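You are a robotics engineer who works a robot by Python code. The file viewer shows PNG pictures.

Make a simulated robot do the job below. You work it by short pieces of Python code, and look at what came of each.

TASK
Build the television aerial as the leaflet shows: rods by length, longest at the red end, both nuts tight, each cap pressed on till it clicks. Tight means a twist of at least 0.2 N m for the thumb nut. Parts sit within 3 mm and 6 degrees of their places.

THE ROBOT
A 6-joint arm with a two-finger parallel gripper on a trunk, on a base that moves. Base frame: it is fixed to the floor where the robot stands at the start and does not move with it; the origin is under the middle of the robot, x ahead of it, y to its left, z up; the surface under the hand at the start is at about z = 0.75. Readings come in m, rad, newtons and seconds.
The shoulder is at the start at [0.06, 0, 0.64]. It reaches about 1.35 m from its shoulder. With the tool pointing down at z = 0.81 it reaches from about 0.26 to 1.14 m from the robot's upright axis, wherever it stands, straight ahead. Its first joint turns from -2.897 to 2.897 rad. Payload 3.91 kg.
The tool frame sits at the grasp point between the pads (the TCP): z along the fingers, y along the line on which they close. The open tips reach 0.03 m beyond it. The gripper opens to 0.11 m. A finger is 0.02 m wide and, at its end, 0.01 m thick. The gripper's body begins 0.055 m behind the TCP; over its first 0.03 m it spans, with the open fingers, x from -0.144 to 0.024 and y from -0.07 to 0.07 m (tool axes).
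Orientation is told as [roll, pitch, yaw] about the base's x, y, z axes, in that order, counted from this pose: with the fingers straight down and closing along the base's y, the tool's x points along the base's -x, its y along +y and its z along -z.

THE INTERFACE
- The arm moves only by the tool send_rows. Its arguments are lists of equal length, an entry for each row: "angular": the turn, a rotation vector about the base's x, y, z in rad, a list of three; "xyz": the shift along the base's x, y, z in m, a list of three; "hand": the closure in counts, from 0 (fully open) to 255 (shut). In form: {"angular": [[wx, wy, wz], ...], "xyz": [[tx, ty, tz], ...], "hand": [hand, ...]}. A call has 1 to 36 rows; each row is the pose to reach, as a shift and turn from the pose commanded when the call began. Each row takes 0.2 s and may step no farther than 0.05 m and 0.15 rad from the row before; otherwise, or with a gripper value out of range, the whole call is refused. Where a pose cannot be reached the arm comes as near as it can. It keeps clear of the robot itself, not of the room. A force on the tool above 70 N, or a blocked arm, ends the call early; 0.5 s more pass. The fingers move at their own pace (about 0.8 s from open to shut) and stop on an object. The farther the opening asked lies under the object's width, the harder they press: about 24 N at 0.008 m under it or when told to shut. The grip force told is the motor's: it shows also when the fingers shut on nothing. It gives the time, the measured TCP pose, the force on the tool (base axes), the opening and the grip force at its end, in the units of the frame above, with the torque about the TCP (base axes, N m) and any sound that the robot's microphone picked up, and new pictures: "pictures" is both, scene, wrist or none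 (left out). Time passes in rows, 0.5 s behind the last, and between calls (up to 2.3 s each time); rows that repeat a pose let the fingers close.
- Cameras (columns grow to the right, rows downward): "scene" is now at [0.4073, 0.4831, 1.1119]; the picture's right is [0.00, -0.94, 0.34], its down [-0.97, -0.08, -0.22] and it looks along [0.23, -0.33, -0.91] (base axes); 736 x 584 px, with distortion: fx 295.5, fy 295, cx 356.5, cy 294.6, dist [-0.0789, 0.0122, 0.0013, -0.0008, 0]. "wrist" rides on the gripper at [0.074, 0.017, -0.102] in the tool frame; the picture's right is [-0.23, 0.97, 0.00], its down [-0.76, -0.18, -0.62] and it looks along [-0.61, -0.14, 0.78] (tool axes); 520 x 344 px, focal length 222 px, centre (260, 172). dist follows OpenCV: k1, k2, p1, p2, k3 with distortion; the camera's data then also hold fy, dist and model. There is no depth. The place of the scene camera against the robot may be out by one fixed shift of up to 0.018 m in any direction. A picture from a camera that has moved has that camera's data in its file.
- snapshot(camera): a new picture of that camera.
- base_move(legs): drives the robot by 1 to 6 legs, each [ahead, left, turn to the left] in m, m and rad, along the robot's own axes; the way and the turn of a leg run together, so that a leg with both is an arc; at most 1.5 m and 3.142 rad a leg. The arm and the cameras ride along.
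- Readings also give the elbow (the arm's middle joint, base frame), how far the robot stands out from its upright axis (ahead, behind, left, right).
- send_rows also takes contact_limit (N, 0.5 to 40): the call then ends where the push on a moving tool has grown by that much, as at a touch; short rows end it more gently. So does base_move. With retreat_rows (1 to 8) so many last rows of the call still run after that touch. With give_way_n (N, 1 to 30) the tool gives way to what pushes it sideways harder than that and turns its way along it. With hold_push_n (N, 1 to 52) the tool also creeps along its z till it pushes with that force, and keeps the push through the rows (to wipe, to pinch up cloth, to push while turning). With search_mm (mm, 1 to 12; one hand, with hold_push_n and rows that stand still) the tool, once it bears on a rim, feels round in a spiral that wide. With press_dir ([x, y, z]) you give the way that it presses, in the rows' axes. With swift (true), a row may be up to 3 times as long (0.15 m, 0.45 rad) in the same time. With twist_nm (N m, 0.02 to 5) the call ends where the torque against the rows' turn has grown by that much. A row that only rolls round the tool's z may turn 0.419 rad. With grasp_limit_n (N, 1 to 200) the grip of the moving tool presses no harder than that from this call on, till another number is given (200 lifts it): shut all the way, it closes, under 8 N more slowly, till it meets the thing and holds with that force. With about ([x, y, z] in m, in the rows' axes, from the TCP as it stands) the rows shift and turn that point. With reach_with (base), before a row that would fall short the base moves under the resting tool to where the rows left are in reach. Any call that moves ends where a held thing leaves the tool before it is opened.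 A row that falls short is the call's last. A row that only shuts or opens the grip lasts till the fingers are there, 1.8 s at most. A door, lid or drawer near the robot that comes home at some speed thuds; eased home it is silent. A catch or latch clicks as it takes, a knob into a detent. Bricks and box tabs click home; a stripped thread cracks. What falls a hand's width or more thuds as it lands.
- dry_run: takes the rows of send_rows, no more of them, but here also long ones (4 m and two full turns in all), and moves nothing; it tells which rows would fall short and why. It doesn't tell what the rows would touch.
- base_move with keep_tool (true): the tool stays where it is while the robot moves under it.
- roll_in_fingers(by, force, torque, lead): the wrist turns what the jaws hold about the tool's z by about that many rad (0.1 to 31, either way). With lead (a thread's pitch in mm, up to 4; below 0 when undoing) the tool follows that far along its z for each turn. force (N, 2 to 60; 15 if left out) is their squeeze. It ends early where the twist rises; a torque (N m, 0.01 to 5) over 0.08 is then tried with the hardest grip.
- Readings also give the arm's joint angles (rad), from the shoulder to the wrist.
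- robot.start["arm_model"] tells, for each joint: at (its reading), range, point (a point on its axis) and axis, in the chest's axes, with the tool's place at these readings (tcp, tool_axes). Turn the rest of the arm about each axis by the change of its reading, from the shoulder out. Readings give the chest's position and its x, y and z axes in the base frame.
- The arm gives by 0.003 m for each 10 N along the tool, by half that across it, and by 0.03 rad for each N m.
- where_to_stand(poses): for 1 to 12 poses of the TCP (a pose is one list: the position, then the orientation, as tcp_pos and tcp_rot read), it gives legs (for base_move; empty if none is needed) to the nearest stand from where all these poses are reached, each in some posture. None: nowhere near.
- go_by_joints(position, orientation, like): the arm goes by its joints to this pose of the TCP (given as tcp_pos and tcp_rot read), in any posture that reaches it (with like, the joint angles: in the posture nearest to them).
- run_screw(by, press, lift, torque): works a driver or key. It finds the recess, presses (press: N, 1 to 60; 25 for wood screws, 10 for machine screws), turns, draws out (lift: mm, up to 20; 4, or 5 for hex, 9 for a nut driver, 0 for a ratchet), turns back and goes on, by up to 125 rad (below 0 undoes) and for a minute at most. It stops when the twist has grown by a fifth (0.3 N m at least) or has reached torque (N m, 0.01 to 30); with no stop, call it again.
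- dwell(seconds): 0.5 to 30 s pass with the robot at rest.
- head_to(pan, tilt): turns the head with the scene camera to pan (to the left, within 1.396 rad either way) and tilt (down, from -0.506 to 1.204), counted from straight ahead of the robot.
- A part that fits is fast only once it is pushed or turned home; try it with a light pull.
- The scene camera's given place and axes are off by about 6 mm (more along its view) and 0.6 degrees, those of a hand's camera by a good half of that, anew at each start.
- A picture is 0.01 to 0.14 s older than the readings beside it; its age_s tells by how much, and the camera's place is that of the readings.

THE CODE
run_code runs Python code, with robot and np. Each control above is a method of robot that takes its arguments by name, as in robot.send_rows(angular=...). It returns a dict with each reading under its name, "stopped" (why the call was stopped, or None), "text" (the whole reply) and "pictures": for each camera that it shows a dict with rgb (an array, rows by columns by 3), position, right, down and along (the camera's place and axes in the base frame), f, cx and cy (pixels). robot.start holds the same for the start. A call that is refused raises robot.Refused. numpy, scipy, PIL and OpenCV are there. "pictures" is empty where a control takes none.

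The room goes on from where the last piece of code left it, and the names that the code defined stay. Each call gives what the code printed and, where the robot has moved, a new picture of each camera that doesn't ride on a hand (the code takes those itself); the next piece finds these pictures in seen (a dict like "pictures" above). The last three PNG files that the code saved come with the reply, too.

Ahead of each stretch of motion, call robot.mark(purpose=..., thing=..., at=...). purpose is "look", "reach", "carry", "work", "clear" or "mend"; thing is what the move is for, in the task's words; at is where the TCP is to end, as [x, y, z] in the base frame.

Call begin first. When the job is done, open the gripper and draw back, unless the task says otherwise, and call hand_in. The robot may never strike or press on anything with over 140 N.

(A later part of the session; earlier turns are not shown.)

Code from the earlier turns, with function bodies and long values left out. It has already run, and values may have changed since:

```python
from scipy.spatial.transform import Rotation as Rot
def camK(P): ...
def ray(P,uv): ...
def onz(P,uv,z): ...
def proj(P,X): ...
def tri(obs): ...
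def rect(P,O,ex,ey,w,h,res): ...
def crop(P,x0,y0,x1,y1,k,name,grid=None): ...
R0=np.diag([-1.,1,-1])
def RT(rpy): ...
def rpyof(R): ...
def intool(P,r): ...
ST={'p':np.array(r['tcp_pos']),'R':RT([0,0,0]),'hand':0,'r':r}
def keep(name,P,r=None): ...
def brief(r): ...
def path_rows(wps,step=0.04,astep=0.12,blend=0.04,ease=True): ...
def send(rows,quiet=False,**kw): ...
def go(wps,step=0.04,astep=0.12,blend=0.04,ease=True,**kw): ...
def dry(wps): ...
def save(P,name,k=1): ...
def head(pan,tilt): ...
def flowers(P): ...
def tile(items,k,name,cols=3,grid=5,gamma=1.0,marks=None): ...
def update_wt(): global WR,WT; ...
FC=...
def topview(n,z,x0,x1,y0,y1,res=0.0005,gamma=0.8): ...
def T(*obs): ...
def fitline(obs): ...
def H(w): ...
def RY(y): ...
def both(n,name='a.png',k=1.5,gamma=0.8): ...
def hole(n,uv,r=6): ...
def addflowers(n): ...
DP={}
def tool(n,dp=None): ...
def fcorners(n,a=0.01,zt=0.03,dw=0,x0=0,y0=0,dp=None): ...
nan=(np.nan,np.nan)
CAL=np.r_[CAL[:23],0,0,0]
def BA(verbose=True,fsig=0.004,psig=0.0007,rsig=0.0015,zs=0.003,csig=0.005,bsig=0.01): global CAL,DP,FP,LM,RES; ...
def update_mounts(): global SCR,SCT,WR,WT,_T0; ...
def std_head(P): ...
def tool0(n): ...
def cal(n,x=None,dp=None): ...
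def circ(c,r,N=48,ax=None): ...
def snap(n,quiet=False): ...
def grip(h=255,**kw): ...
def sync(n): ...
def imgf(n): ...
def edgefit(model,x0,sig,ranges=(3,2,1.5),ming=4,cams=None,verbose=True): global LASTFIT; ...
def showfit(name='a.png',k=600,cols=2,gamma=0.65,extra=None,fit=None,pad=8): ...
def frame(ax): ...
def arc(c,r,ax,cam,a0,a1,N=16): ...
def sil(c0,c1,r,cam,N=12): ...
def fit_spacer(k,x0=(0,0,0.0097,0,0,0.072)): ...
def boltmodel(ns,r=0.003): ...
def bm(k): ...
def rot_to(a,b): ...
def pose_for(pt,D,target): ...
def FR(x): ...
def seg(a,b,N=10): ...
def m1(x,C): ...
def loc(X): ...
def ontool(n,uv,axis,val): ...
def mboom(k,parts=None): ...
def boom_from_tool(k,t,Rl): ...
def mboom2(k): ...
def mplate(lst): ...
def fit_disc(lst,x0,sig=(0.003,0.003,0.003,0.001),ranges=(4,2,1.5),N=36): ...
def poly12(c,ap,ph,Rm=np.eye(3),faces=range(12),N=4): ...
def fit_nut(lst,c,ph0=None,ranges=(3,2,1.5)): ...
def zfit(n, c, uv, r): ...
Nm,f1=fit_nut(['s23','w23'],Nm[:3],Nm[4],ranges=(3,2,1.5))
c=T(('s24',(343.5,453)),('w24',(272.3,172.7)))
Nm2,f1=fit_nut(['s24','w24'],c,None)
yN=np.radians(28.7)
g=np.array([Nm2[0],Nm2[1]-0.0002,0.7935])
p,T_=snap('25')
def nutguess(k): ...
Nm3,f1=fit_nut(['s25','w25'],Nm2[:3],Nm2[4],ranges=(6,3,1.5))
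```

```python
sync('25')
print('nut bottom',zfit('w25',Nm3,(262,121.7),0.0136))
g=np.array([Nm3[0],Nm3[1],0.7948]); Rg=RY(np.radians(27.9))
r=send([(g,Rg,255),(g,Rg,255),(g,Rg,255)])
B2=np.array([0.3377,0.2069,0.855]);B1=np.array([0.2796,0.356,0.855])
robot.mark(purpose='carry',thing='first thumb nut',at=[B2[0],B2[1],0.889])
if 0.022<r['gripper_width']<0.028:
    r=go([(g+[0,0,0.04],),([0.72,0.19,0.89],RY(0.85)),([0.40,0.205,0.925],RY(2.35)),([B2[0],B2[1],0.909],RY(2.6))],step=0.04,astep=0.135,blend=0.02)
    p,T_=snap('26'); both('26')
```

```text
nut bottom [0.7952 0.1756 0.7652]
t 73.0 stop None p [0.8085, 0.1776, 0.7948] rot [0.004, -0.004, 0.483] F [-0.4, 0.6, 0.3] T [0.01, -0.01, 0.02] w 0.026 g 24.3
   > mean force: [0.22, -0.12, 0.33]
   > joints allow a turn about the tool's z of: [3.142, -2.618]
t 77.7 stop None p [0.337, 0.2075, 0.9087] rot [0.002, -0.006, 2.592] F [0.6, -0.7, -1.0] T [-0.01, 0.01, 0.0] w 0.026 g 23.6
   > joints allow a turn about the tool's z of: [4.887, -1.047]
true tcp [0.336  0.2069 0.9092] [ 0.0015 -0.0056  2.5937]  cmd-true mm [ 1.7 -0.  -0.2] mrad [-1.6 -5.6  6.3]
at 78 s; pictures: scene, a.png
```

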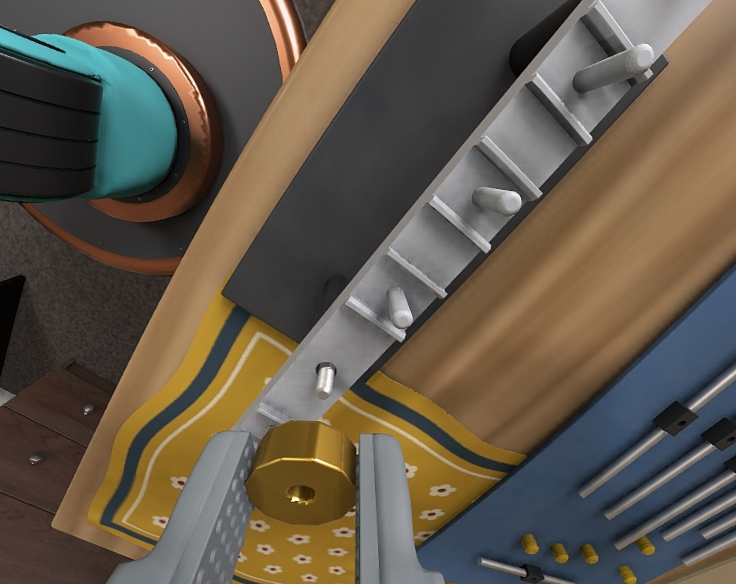

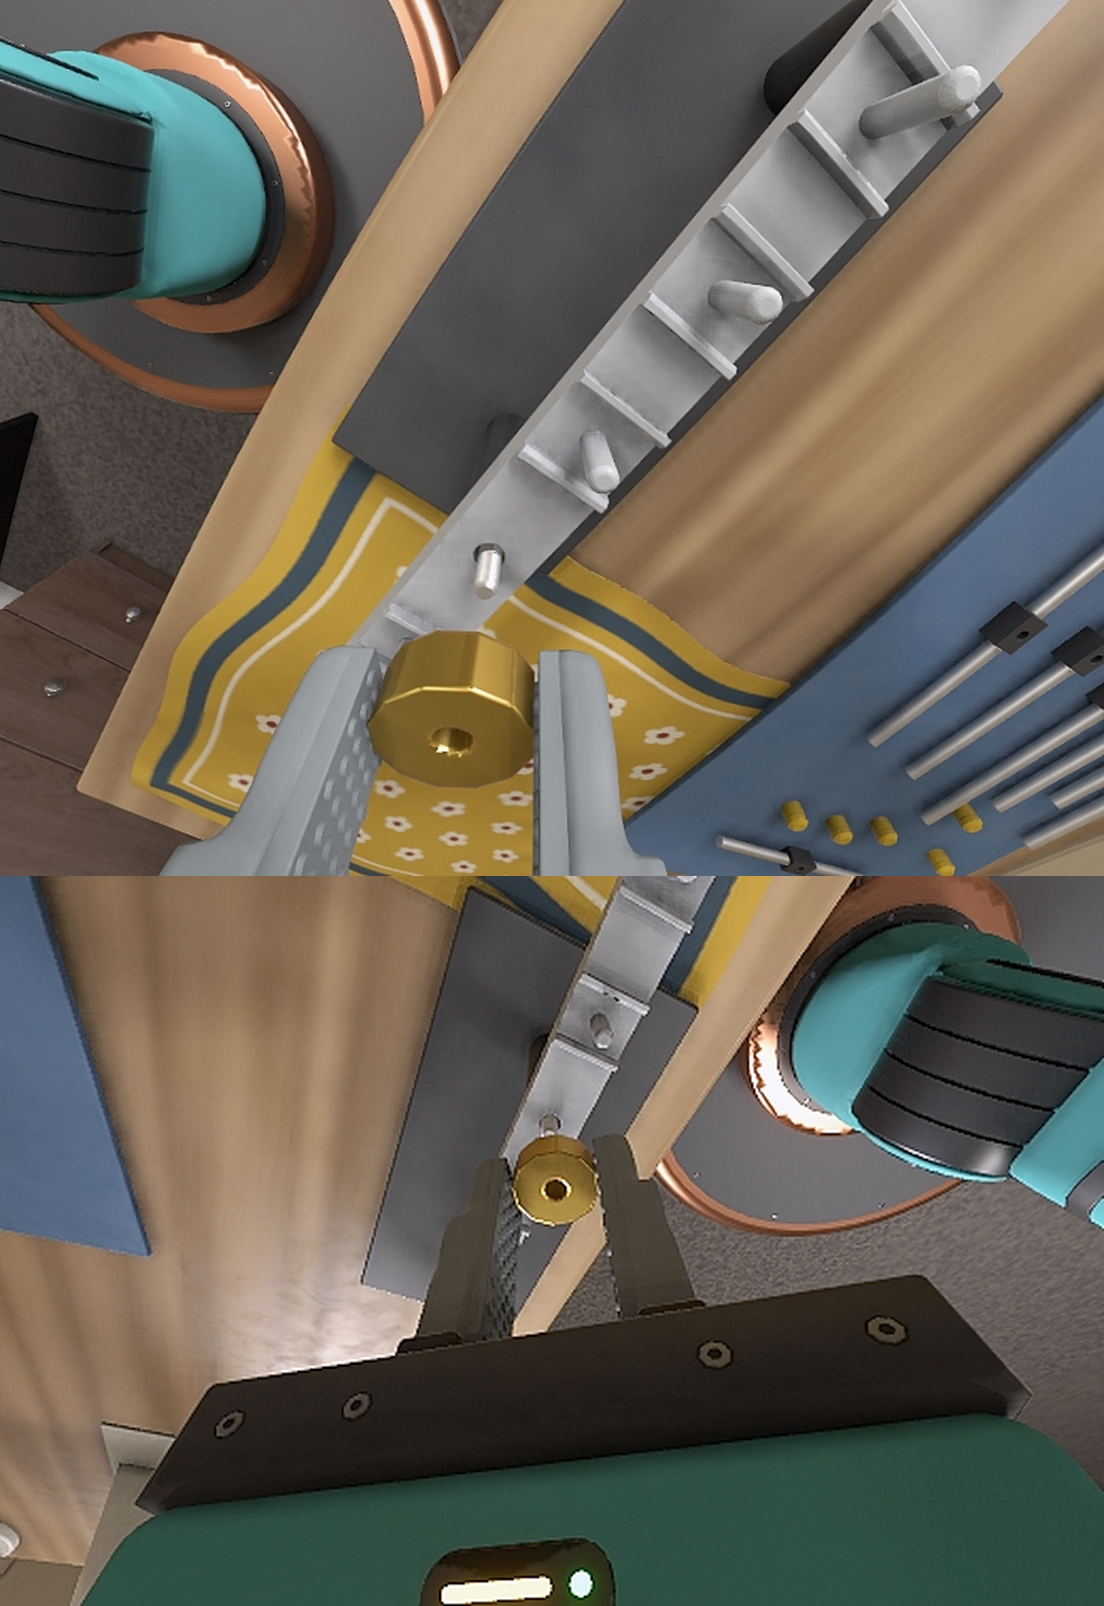

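```python
U=proj(cal('s26'),fcorners('s26',*FP)); print(U)
tile([('s26',*U[0],14,[U]),('s26',*U[2],14,[U]),('s26',302,470,62),('w26',260,140,34),('s26',325,380,24),('w26',259,118,12)],500,'a.png',3,gamma=0.9)
print(addflowers('s26'))
```

```text
[[250.0352 431.7138]
 [260.9622 479.2105]
 [359.2404 433.7032]
 [358.4478 481.183 ]]
12
at 78 s; pictures: a.png
```

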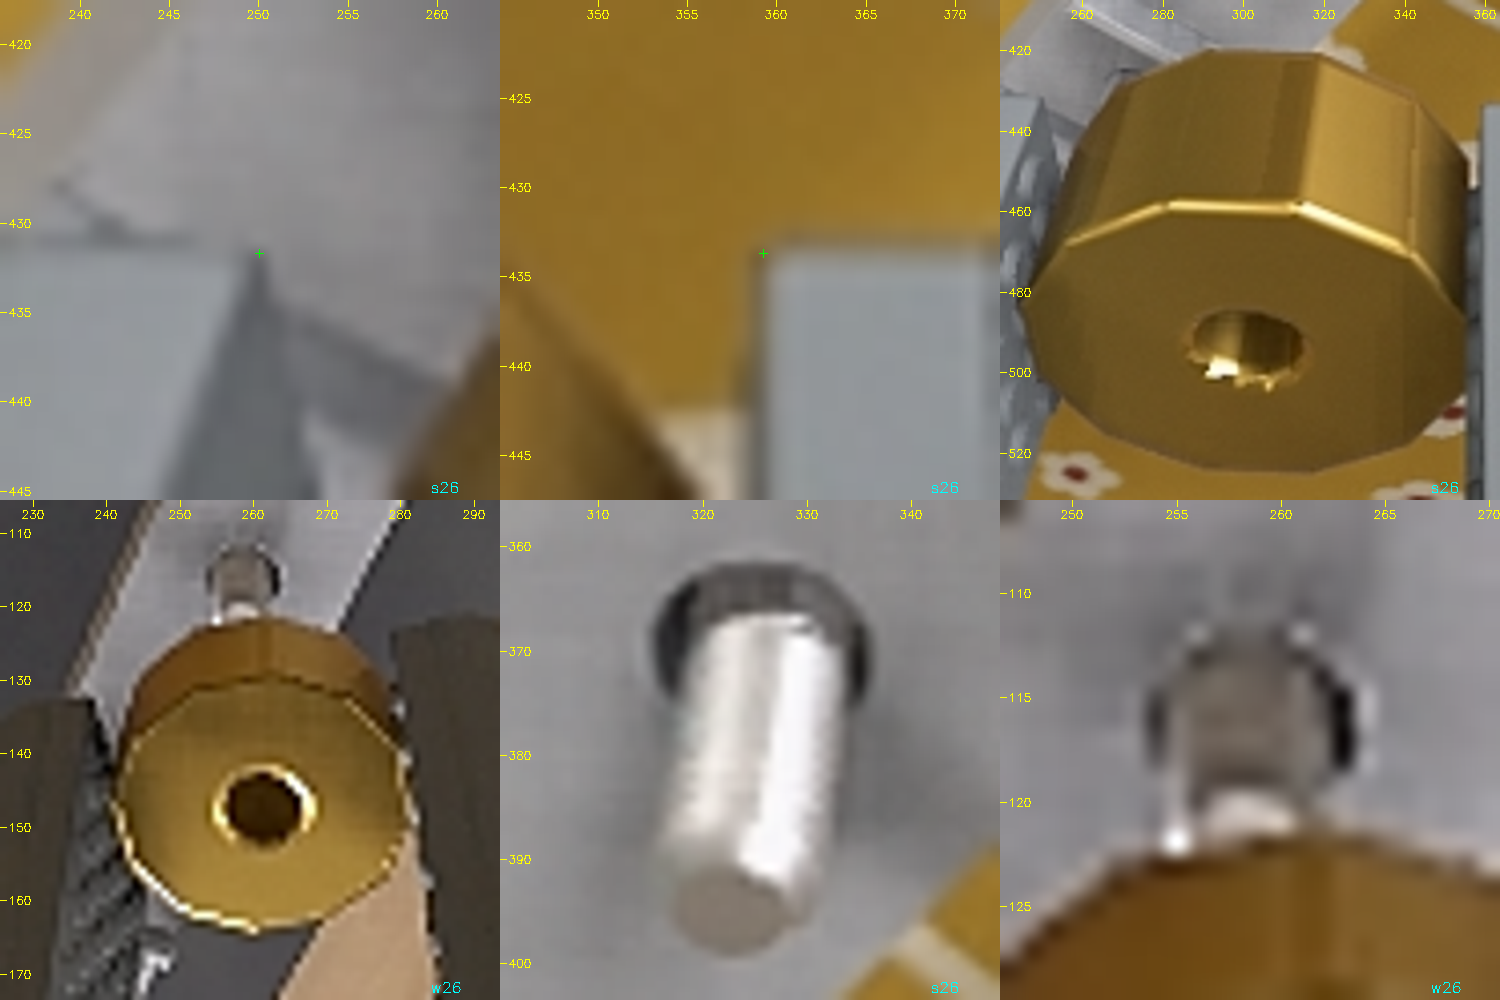

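```python
FC['s26']=[(250.3,431.2),nan,(359.3,433.2),nan]
BA(bsig=1e-6,psig=0.0005,zs=0.001,verbose=False); print(np.round(CAL*1000,1),FP*1000,DP['26']*1000)
def fit_nut_tool(k,x0=(0,0,0.0195,0,0,0,0.0131,0.0115),ranges=(4,2,1.5)):
    p,T_=tool('w'+k)
    def model(x,C):
        c=p+T_@x[:3]; Rm=T_@Rot.from_rotvec([x[3],x[4],0]).as_matrix(); o=[]
        for n,near,far in (('s'+k,[5,6,7],[11,0,1]),('w'+k,[11,0,1],[5,6,7])):
            o+=[(n,l) for l in poly12(c,x[6],x[5],Rm,near+far+[2,4,8,10],5)]
            o+=[(n,l) for l in poly12(c+Rm[:,2]*x[7],x[6],x[5],Rm,near,5)]
        return o
    x=edgefit(model,x0,[0.002,0.002,0.002,0.03,0.03,0.1,0.0003,0.002],ranges=ranges)
    return p+T_@x[:3],T_@Rot.from_rotvec([x[3],x[4],0]).as_matrix()[:,2],x
ntop,nax,xn=fit_nut_tool('26'); f1=LASTFIT; print(ntop,nax)
p,T_=tool('w26')
bt=onz(cal('s26'),[(322.3,395.5)],0.8552)[0]; print('tip',bt)
def fit_bolt(k,c,ranges=(3,2,1.5)):
    def model(x,C):
        o=[('s'+k,circ(x[:3],0.002,20))]; Z=np.array([0,0,1.])
        o+=[('s'+k,l) for l in sil(x[:3]-[0,0,0.011],x[:3]-[0,0,0.002],0.003,C('s'+k)['position'],8)]
        o+=[('w'+k,l) for l in sil(x[:3]-[0,0,0.011],x[:3]-[0,0,0.004],0.003,C('w'+k)['position'],5)]
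        return o
    return edgefit(model,c,[0.002,0.002,0.0004],ranges=ranges)
bt=fit_bolt('26',bt); showfit('b.png',gamma=1,k=450); showfit('a.png',fit=f1,gamma=0.9)
print(T(('s26',(326,370)),('w26',(258.7,116))))
```

```text
[  5.5   7.5  -3.5   3.1  -5.1 -14.8  -3.7   2.9   7.   -1.6  -0.2  -3.   -2.3  -6.   -1.3   0.2  -0.8  -2.9  -2.   -0.2  -1.2  -2.9  -1.3  -0.    0.   -0. ] [ 9.6765 28.6777  0.8307  0.1851 -0.0879] [-0.2557 -0.5604 -0.0356  0.7987  0.9579  0.4486]
fit [0.0001 0.0001 0.0186 0.0051 0.0042 0.0342 0.013  0.011 ] sd*1e3 [ 0.04  0.03  0.03  2.65  2.69 10.74  0.03  0.06] n 130 med px 0.28
[0.3357 0.2063 0.8905] [-0.0003  0.0046 -1.    ]
tip [0.3376 0.2069 0.8552]
fit [0.3405 0.2045 0.8508] sd*1e3 [0.81 0.69 1.14] n 38 med px 0.34
[0.3368 0.2076 0.8425] [array([0.2, 0. ]), array([ 0.1, -0. ])]
[0.3368 0.2076 0.8425]
at 78 s; pictures: b.png, a.png
```

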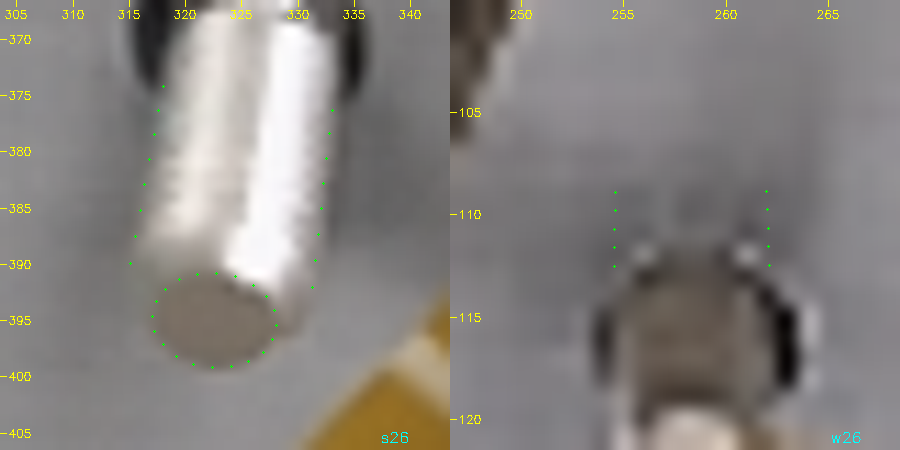

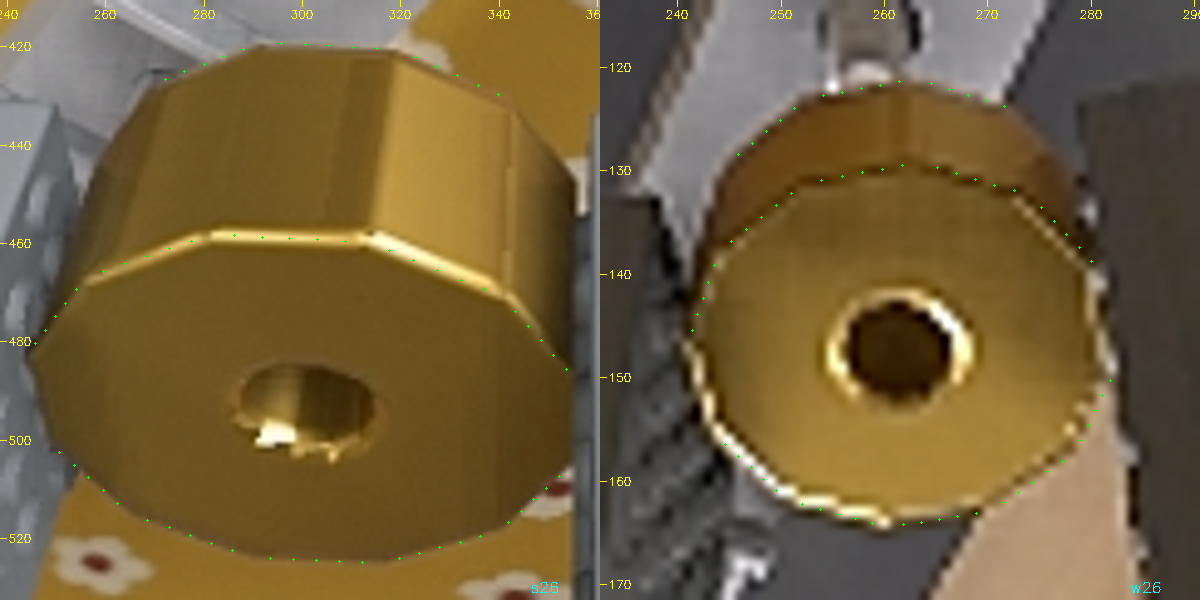

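```python
bt=T(('s26',(322.3,395.3)),('w26',(258.5,121.6)))
print(proj(cal('w26'),arc(bt,0.002,np.array([0,0,1.]),cal('w26')['position'],-1,1,3)))
sync('26')
D=rot_to(T_[:,2]*0.5+nax*0.5,[0,0,-1])
nb=ntop+nax*0.011
pg,Rg=pose_for(nb,D,[bt[0],bt[1],0.863]); print(pg)
r=go([(pg,Rg)],step=0.008)
p,T_=snap('27'); ntop,nax,xn=fit_nut_tool('27',xn); print(ntop)
tile([('s27',312,440,70),('w27',260,135,34)],600,'a.png',2,gamma=0.9)
```

```text
[0.3377 0.2069 0.8549] [array([0.3, 0.1]), array([ 0.2, -0. ])]
[[258.6756 119.1873]
 [258.63   119.1874]
 [258.5844 119.1883]]
[0.3377 0.207  0.8926]
t 78.9 stop None p [0.3396, 0.2065, 0.892] rot [0.002, 0.004, 2.594] F [0.3, 0.2, -0.5] T [0.06, 0.0, -0.01] w 0.026 g 24.1
   > joints allow a turn about the tool's z of: [4.887, -1.047]
true tcp [0.3393 0.2069 0.8922] [0.0014 0.0024 2.5938]  cmd-true mm [-1.5  0.2  0.4] mrad [1.3 4.5 0.4]
fit [ 0.0002 -0.      0.0187 -0.0054  0.0035  0.0182  0.0129  0.0111] sd*1e3 [ 0.04  0.03  0.03  2.34  2.36 10.24  0.03  0.06] n 127 med px 0.21
[0.3395 0.2067 0.8736]
at 79 s; pictures: scene, a.png
```

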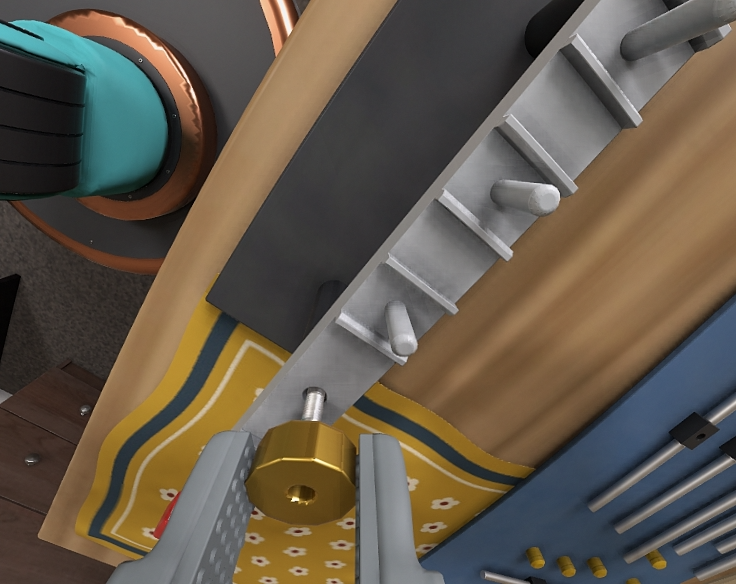

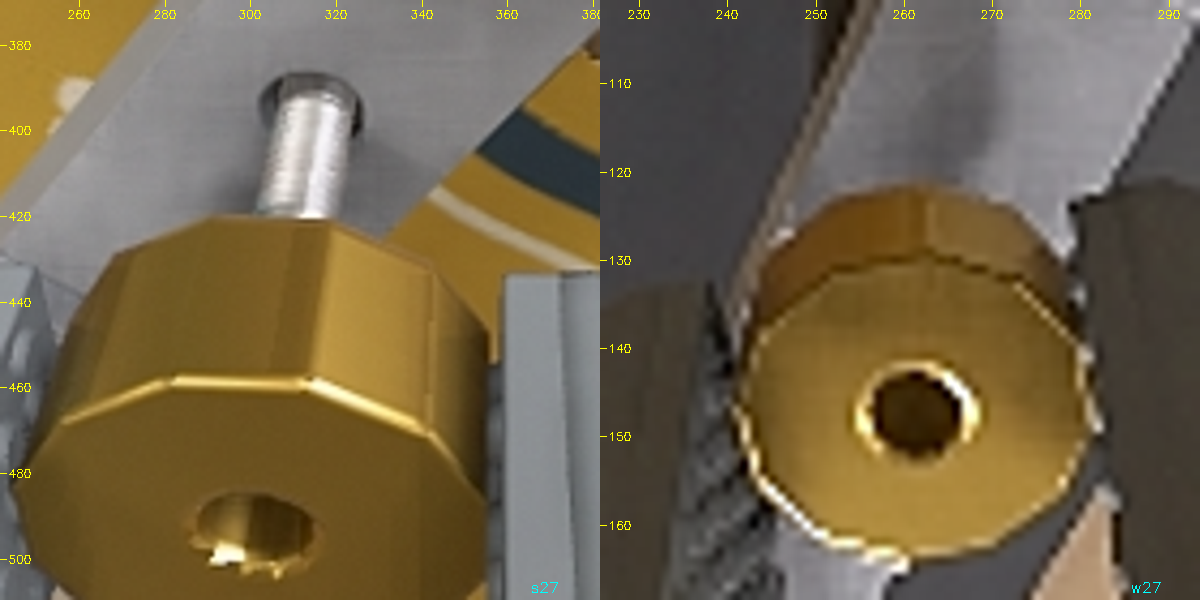

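```python
def fit_hole_s(k,c):
    return edgefit(lambda x,C:[('s'+k,arc(np.array([x[0],x[1],c[2]]),0.004,np.array([0,0,1.]),C('s'+k)['position'],a,b,10)) for a,b in((-100,-30),(30,100),(-30,30))],c[:2],[0.003,0.003],ranges=(5,3,1.5))
hA=fit_hole_s('26',[0.3368,0.2076,0.8425]); hB=fit_hole_s('27',[0.3368,0.2076,0.8425]); showfit('a.png',k=400,gamma=1)
bt27=bt[:2]+hB-hA; print(bt27,ntop)
sync('27')
d=np.r_[bt27-ntop[:2],0]; print(d*1000)
r=go([(ST['p']+d*0.8+[0,0,-0.001],)],step=0.004)
p,T_=snap('28'); ntop,nax,xn=fit_nut_tool('28',xn); hC=fit_hole_s('28',[*hB,0.8425]); print('nut-bolt mm',(ntop[:2]-(bt[:2]+hC-hA))*1000)
```

```text
fit [0.3386 0.2056] sd*1e3 [0.1  0.06] n 25 med px 0.46
fit [0.337  0.2067] sd*1e3 [0.07 0.08] n 23 med px 0.6
[0.3362 0.208 ] [0.3395 0.2067 0.8736]
[-3.3387  1.2403  0.    ]
t 79.5 stop None p [0.337, 0.2081, 0.8914] rot [0.001, 0.004, 2.594] F [-0.5, -1.0, -0.2] T [-0.02, 0.0, 0.0] w 0.026 g 24.3
   > joints allow a turn about the tool's z of: [4.887, -1.047]
true tcp [0.3365 0.2079 0.8911] [0.0012 0.0038 2.5928]  cmd-true mm [ 0.1 -0.   0.1] mrad [0.5 1.3 0.9]
fit [ 0.0002 -0.0001  0.0187 -0.0055  0.0038  0.0251  0.0129  0.0111] sd*1e3 [0.03 0.03 0.02 2.35 2.19 9.29 0.03 0.05] n 134 med px 0.19
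fit [0.3377 0.2056] sd*1e3 [0.09 0.07] n 23 med px 0.85
nut-bolt mm [-0.0968  0.8168]
at 80 s; pictures: scene, a.png
```

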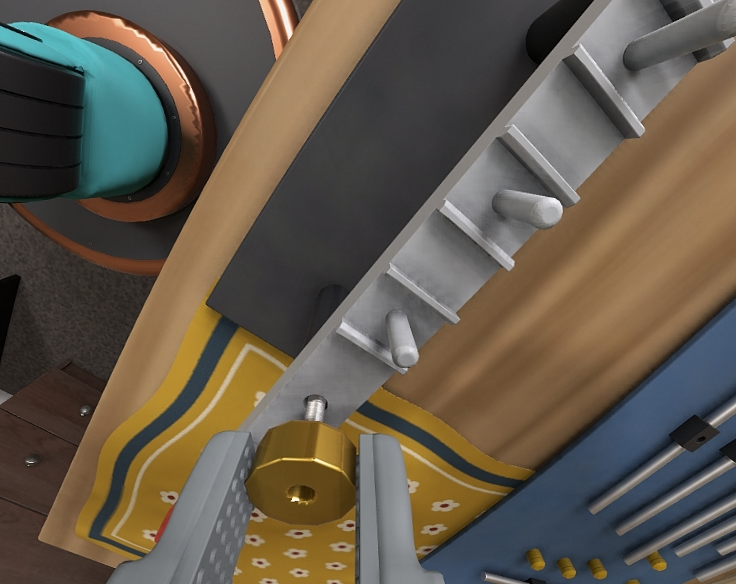

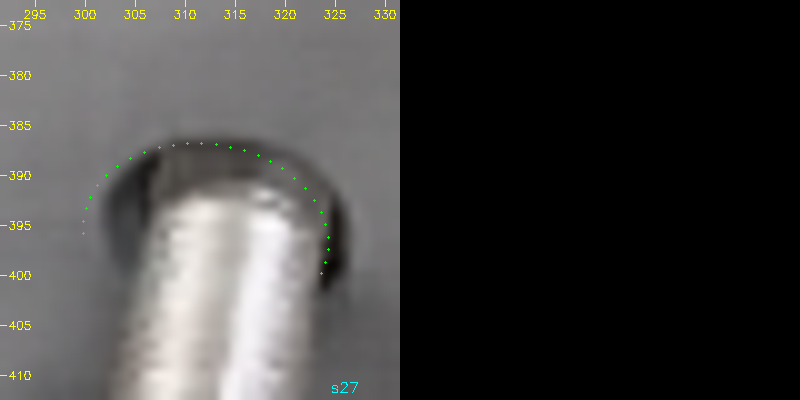

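```python
Z=np.array([0,0,1.]); its=[]
for k in ('26','27','28'):
    n='s'+k; cp=cal(n)['position']; uv=proj(cal(n),[0.3368,0.2076,0.8425])[0]
    its.append((n,uv[0],uv[1]+6,22,[proj(cal(n),circ([0.3368,0.2076,0.8425],0.004)),proj(cal(n),np.vstack(sil(np.array([*bt[:2],0.842]),np.array([*bt[:2],0.854]),0.003,cp)+[arc(np.array([*bt[:2],0.842]),0.003,Z,cp,-80,80)]))]))
tile(its,520,'a.png',3,gamma=1.2); print(ntop,bt)
```

```text
[0.3368 0.2077 0.8725] [0.3377 0.2069 0.8549]
at 80 s; pictures: a.png
```

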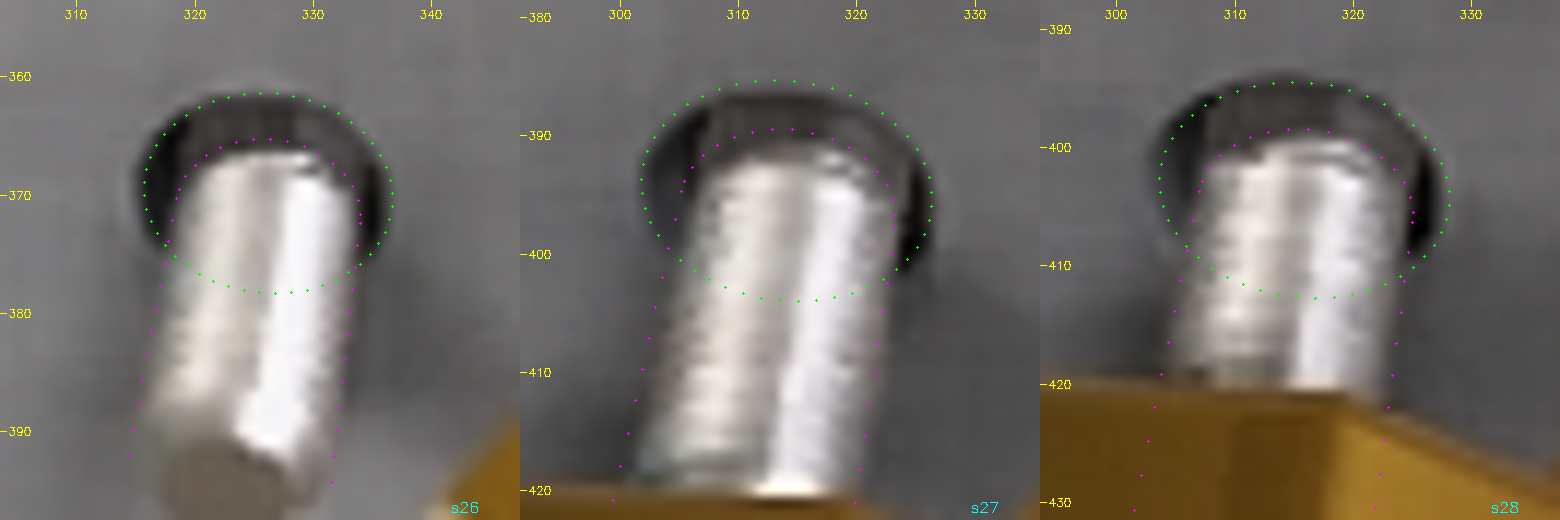

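```python
sync('28')
d=np.r_[bt[:2]-ntop[:2],0]
r=go([(ST['p']+d+[0,0,-0.002],),(ST['p']+d+[0,0,-0.016],)],step=0.002,blend=0,ease=False,contact_limit=3)
p,T_=snap('29'); ntop,nax,xn=fit_nut_tool('29',xn); print(ntop,nax)
tile([('s29',312,450,75),('w29',260,135,36)],600,'a.png',2,gamma=0.9)
```

```text
t 81.6 stop stopped in row 8: the force on the tool changed by as much as was asked; the commanded pose now lies on the row's line, as far along as the tool got p [0.3372, 0.2056, 0.882] rot [0.001, 0.002, 2.594] F [-1.2, 3.9, -1.1] T [0.06, 0.02, -0.01] w 0.026 g 23.8
   > joints allow a turn about the tool's z of: [4.887, -1.047]
   > stopped in row 8: the force on the tool changed by as much as was asked; the commanded pose now lies on the row's line, as far along as the tool got
true tcp [0.3377 0.2067 0.8814] [-0.0005  0.001   2.594 ]  cmd-true mm [-0.5 -1.1  0.6] mrad [-2.9 -1.5 -1.2]
fit [ 0.0002 -0.0002  0.0187 -0.0065  0.0042  0.0181  0.0128  0.0113] sd*1e3 [0.03 0.03 0.02 2.38 2.06 9.77 0.03 0.05] n 130 med px 0.18
[0.338  0.2068 0.8627] [ 0.0013 -0.0078 -1.    ]
at 82 s; pictures: scene, a.png
```

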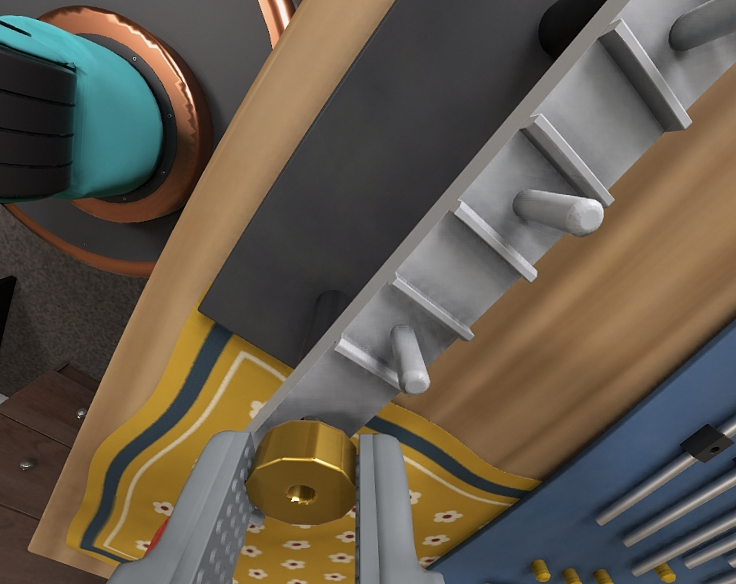

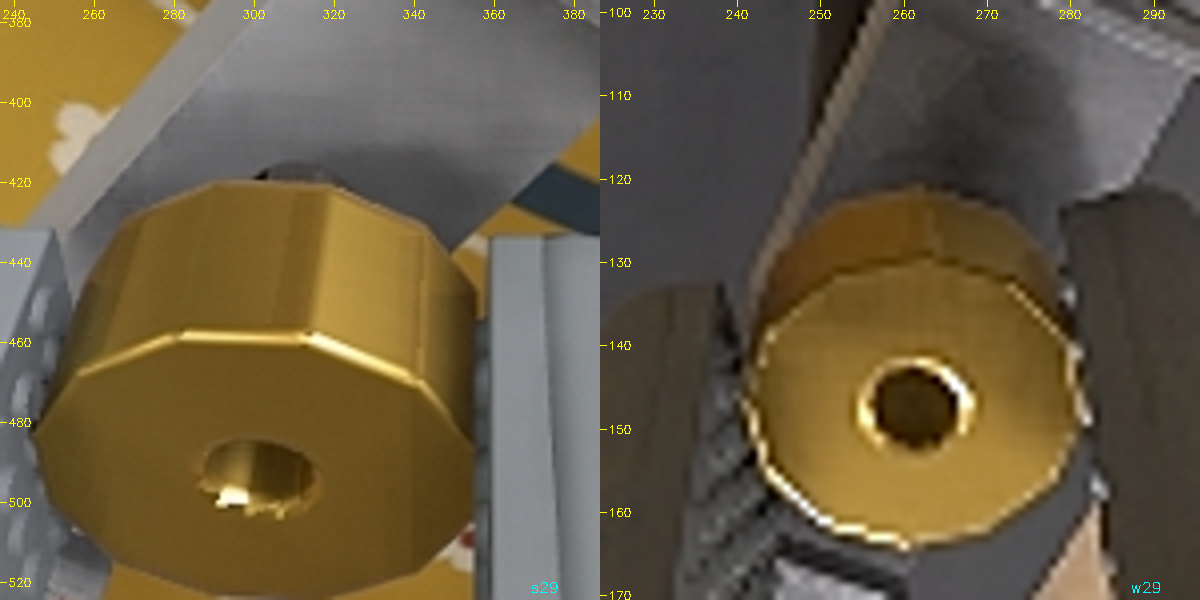

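```python
def raw(xyz,ang,hand,**kw):
    r=robot.send_rows(angular=[list(map(float,a)) for a in ang],xyz=[list(map(float,a)) for a in xyz],hand=[int(h) for h in hand],**kw)
    ST['r']=r; ST['hand']=int(hand[-1]); ST['p']=np.array(r['tcp_pos']); ST['R']=RT(r['tcp_rot']); brief(r); return r
robot.mark(purpose='work',thing='first thumb nut',at=[0.3377,0.207,0.878])
r=raw([[0,0.0004,0]]*5,[[0,0,0]]*5,[255]*5,hold_push_n=5)
p,T_=snap('30'); ntop,nax,xn=fit_nut_tool('30',xn); print(ntop,nax)
```

```text
t 82.8 stop None p [0.3373, 0.2056, 0.8818] rot [0.001, 0.002, 2.594] F [-2.0, 0.3, 4.8] T [0.02, 0.08, 0.02] w 0.026 g 24.4
   > mean force: [-2.03, 0.48, 3.93]
   > joints allow a turn about the tool's z of: [4.887, -1.047]
true tcp [0.3379 0.2067 0.8812] [0.0001 0.0009 2.5941]  cmd-true mm [-0.6 -1.1  0.6] mrad [-1.3 -0.5 -0.1]
fit [ 0.0002 -0.0002  0.0187 -0.0068  0.004   0.007   0.0128  0.0113] sd*1e3 [0.04 0.03 0.02 2.24 2.1  9.43 0.03 0.05] n 133 med px 0.19
[0.3381 0.2067 0.8625] [ 0.0006 -0.0085 -1.    ]
at 83 s; pictures: scene
```

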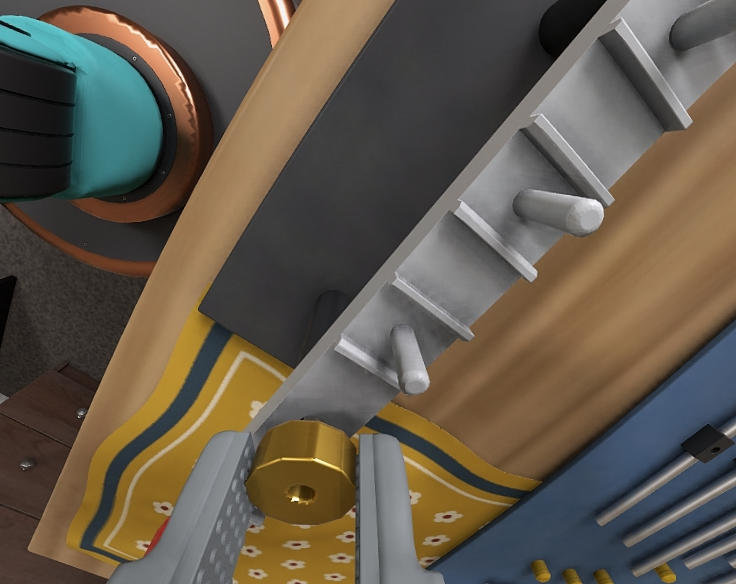

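```python
a=np.r_[0.12,0.3,np.arange(0.55,4.6,0.25),4.7]
r=raw([[0,0,0]]*len(a),[[0,0,-v] for v in a],[255]*len(a),hold_push_n=4,twist_nm=0.2)
p,T_=snap('31'); ntop,nax,xn=fit_nut_tool('31',xn); print(ntop,nax); both('31')
```

```text
t 87.5 stop None p [0.3376, 0.2065, 0.8812] rot [0.004, 0.0, -2.106] F [-1.0, 3.7, 2.9] T [0.07, 0.0, 0.02] w 0.0259 g 24.1
   > joints allow a turn about the tool's z of: [0.175, -5.76]
true tcp [0.3385 0.2065 0.881 ] [ 0.0037  0.0015 -2.1053]  cmd-true mm [-0.9 -0.   0.2] mrad [-1.5  0.5 -0.7]
fit [-0.0001 -0.0002  0.0182 -0.0114 -0.0041  0.019   0.013   0.0107] sd*1e3 [0.04 0.02 0.03 2.59 2.42 8.83 0.03 0.05] n 134 med px 0.29
[0.3383 0.2065 0.8628] [ 0.0117 -0.01   -0.9999]
at 87 s; pictures: scene, a.png
```

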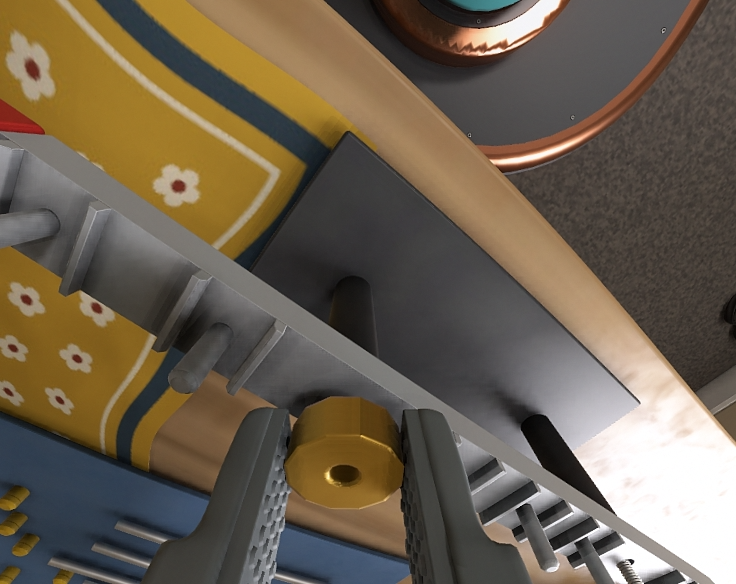

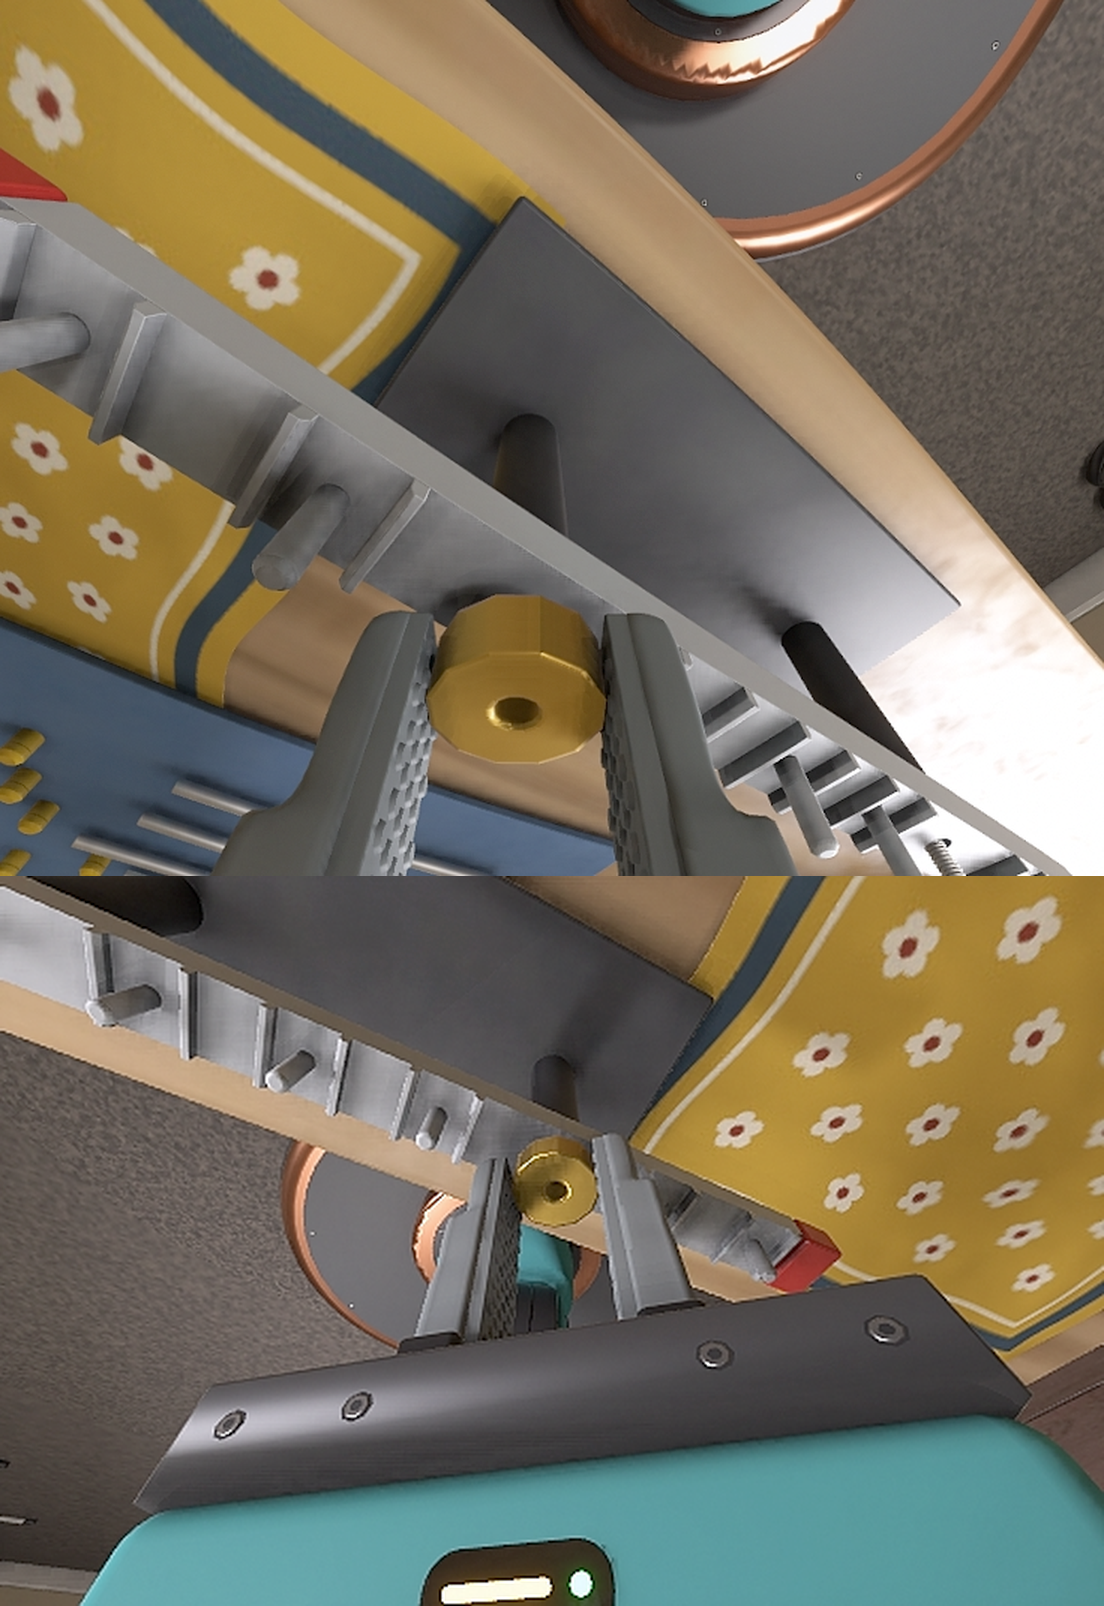

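```python
BA(bsig=1e-6,psig=0.0005,zs=0.001,verbose=False)
PEG=np.array([0.16,0.12,0.04,0,-0.04,-0.12,-0.16])
def vis_ok(n,X,C):
    U=proj(C(n),X); Q=C(n); Zc=(X-Q['position'])@np.array(Q['along']); h,w=Q['rgb'].shape[:2]
    return (Zc>0.3*np.linalg.norm(X-Q['position'],axis=1)).all() and (U>3).all() and (U[:,0]<w-4).all() and (U[:,1]<h-4).all()
# peg tips and rib corners by hand, stop 31 and stop 15
tile([('w31',75,62,40),('w31',150,95,40),('w31',210,118,30),('s31',200,360,60),('s31',60,235,60),('s18',388,390,90)],520,'a.png',3,gamma=1.0)
```

```text
at 87 s; pictures: a.png
```

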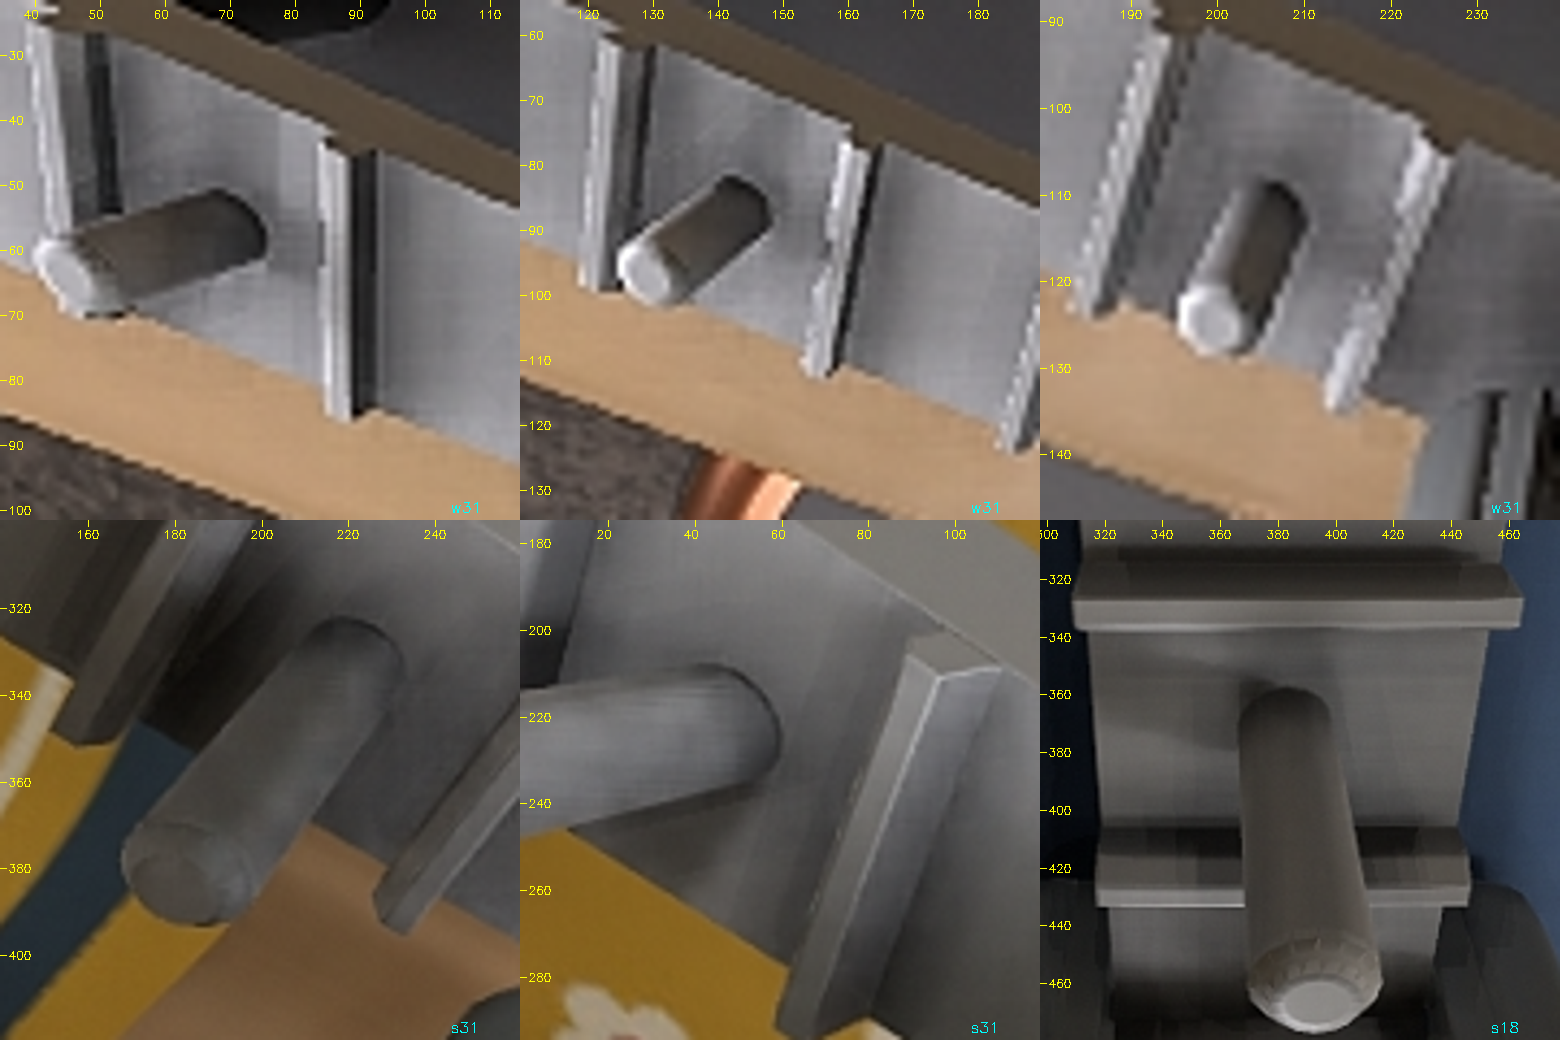

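```python
O18,R18=FR(boom_from_tool('18',[0.0059,0.0001,0.0189],R0))
for uv in ([(309.5,326),(464.5,326)],[(309.5,336.5),(464.5,336.5)],[(317,427),(446.5,427)],[(317,433),(446.5,433)]):
    best=min(((abs(np.linalg.norm(np.diff(onz(cal('s18'),uv,z),axis=0))-0.024),z) for z in np.arange(0.768,0.782,0.0001)))
    print('rib',np.round((onz(cal('s18'),uv,best[1])-O18)@R18*1000,1).tolist())
sync('31')
g=np.array([0.3378,0.2068,ST['p'][2]+0.004]); y0=rpyof(ST['R'])[2]
rows=[(ST['p'],ST['R'],H(0.034)),(ST['p']+[0,0,0.002],ST['R'],H(0.034))]+[(g,RY(y0+v),H(0.034)) for v in np.linspace(0,np.pi/2,12)[1:]]
r=send(rows)
r=robot.roll_in_fingers(by=12.57,force=15,torque=0.3,lead=1.0); ST['r']=r; brief(r)
p,T_=snap('32'); both('32')
```

```text
rib [[50.9, 11.9, 3.4], [51.0, -12.1, 3.4]]
rib [[49.4, 11.9, 4.1], [49.5, -12.1, 4.1]]
rib [[29.6, 11.8, 3.8], [29.6, -12.2, 3.7]]
rib [[28.6, 11.8, 4.3], [28.5, -12.2, 4.2]]
t 91.2 stop None p [0.3366, 0.2082, 0.8825] rot [-0.004, 0.001, -0.533] F [0.3, 0.4, -0.2] T [0.0, 0.0, -0.01] w 0.0337 g 0.2
   > joints allow a turn about the tool's z of: [1.745, -4.189]
t 136.0 stop None p [0.3373, 0.2064, 0.8813] rot [0.005, 0.003, -0.535] F [-0.8, -0.1, -0.2] T [0.01, 0.01, 0.02] w 0.0406 g 0.0
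   > mean force: [0.0, -0.31, 0.01]
   > fingers rolled: 12.566
   > strokes: 5
true tcp [0.3381 0.2068 0.882 ] [ 0.0067  0.0026 -0.5361]  cmd-true mm [-0.3  0.   2.9] mrad [-7.1  1.1  1.6]
at 136 s; pictures: scene, a.png
```

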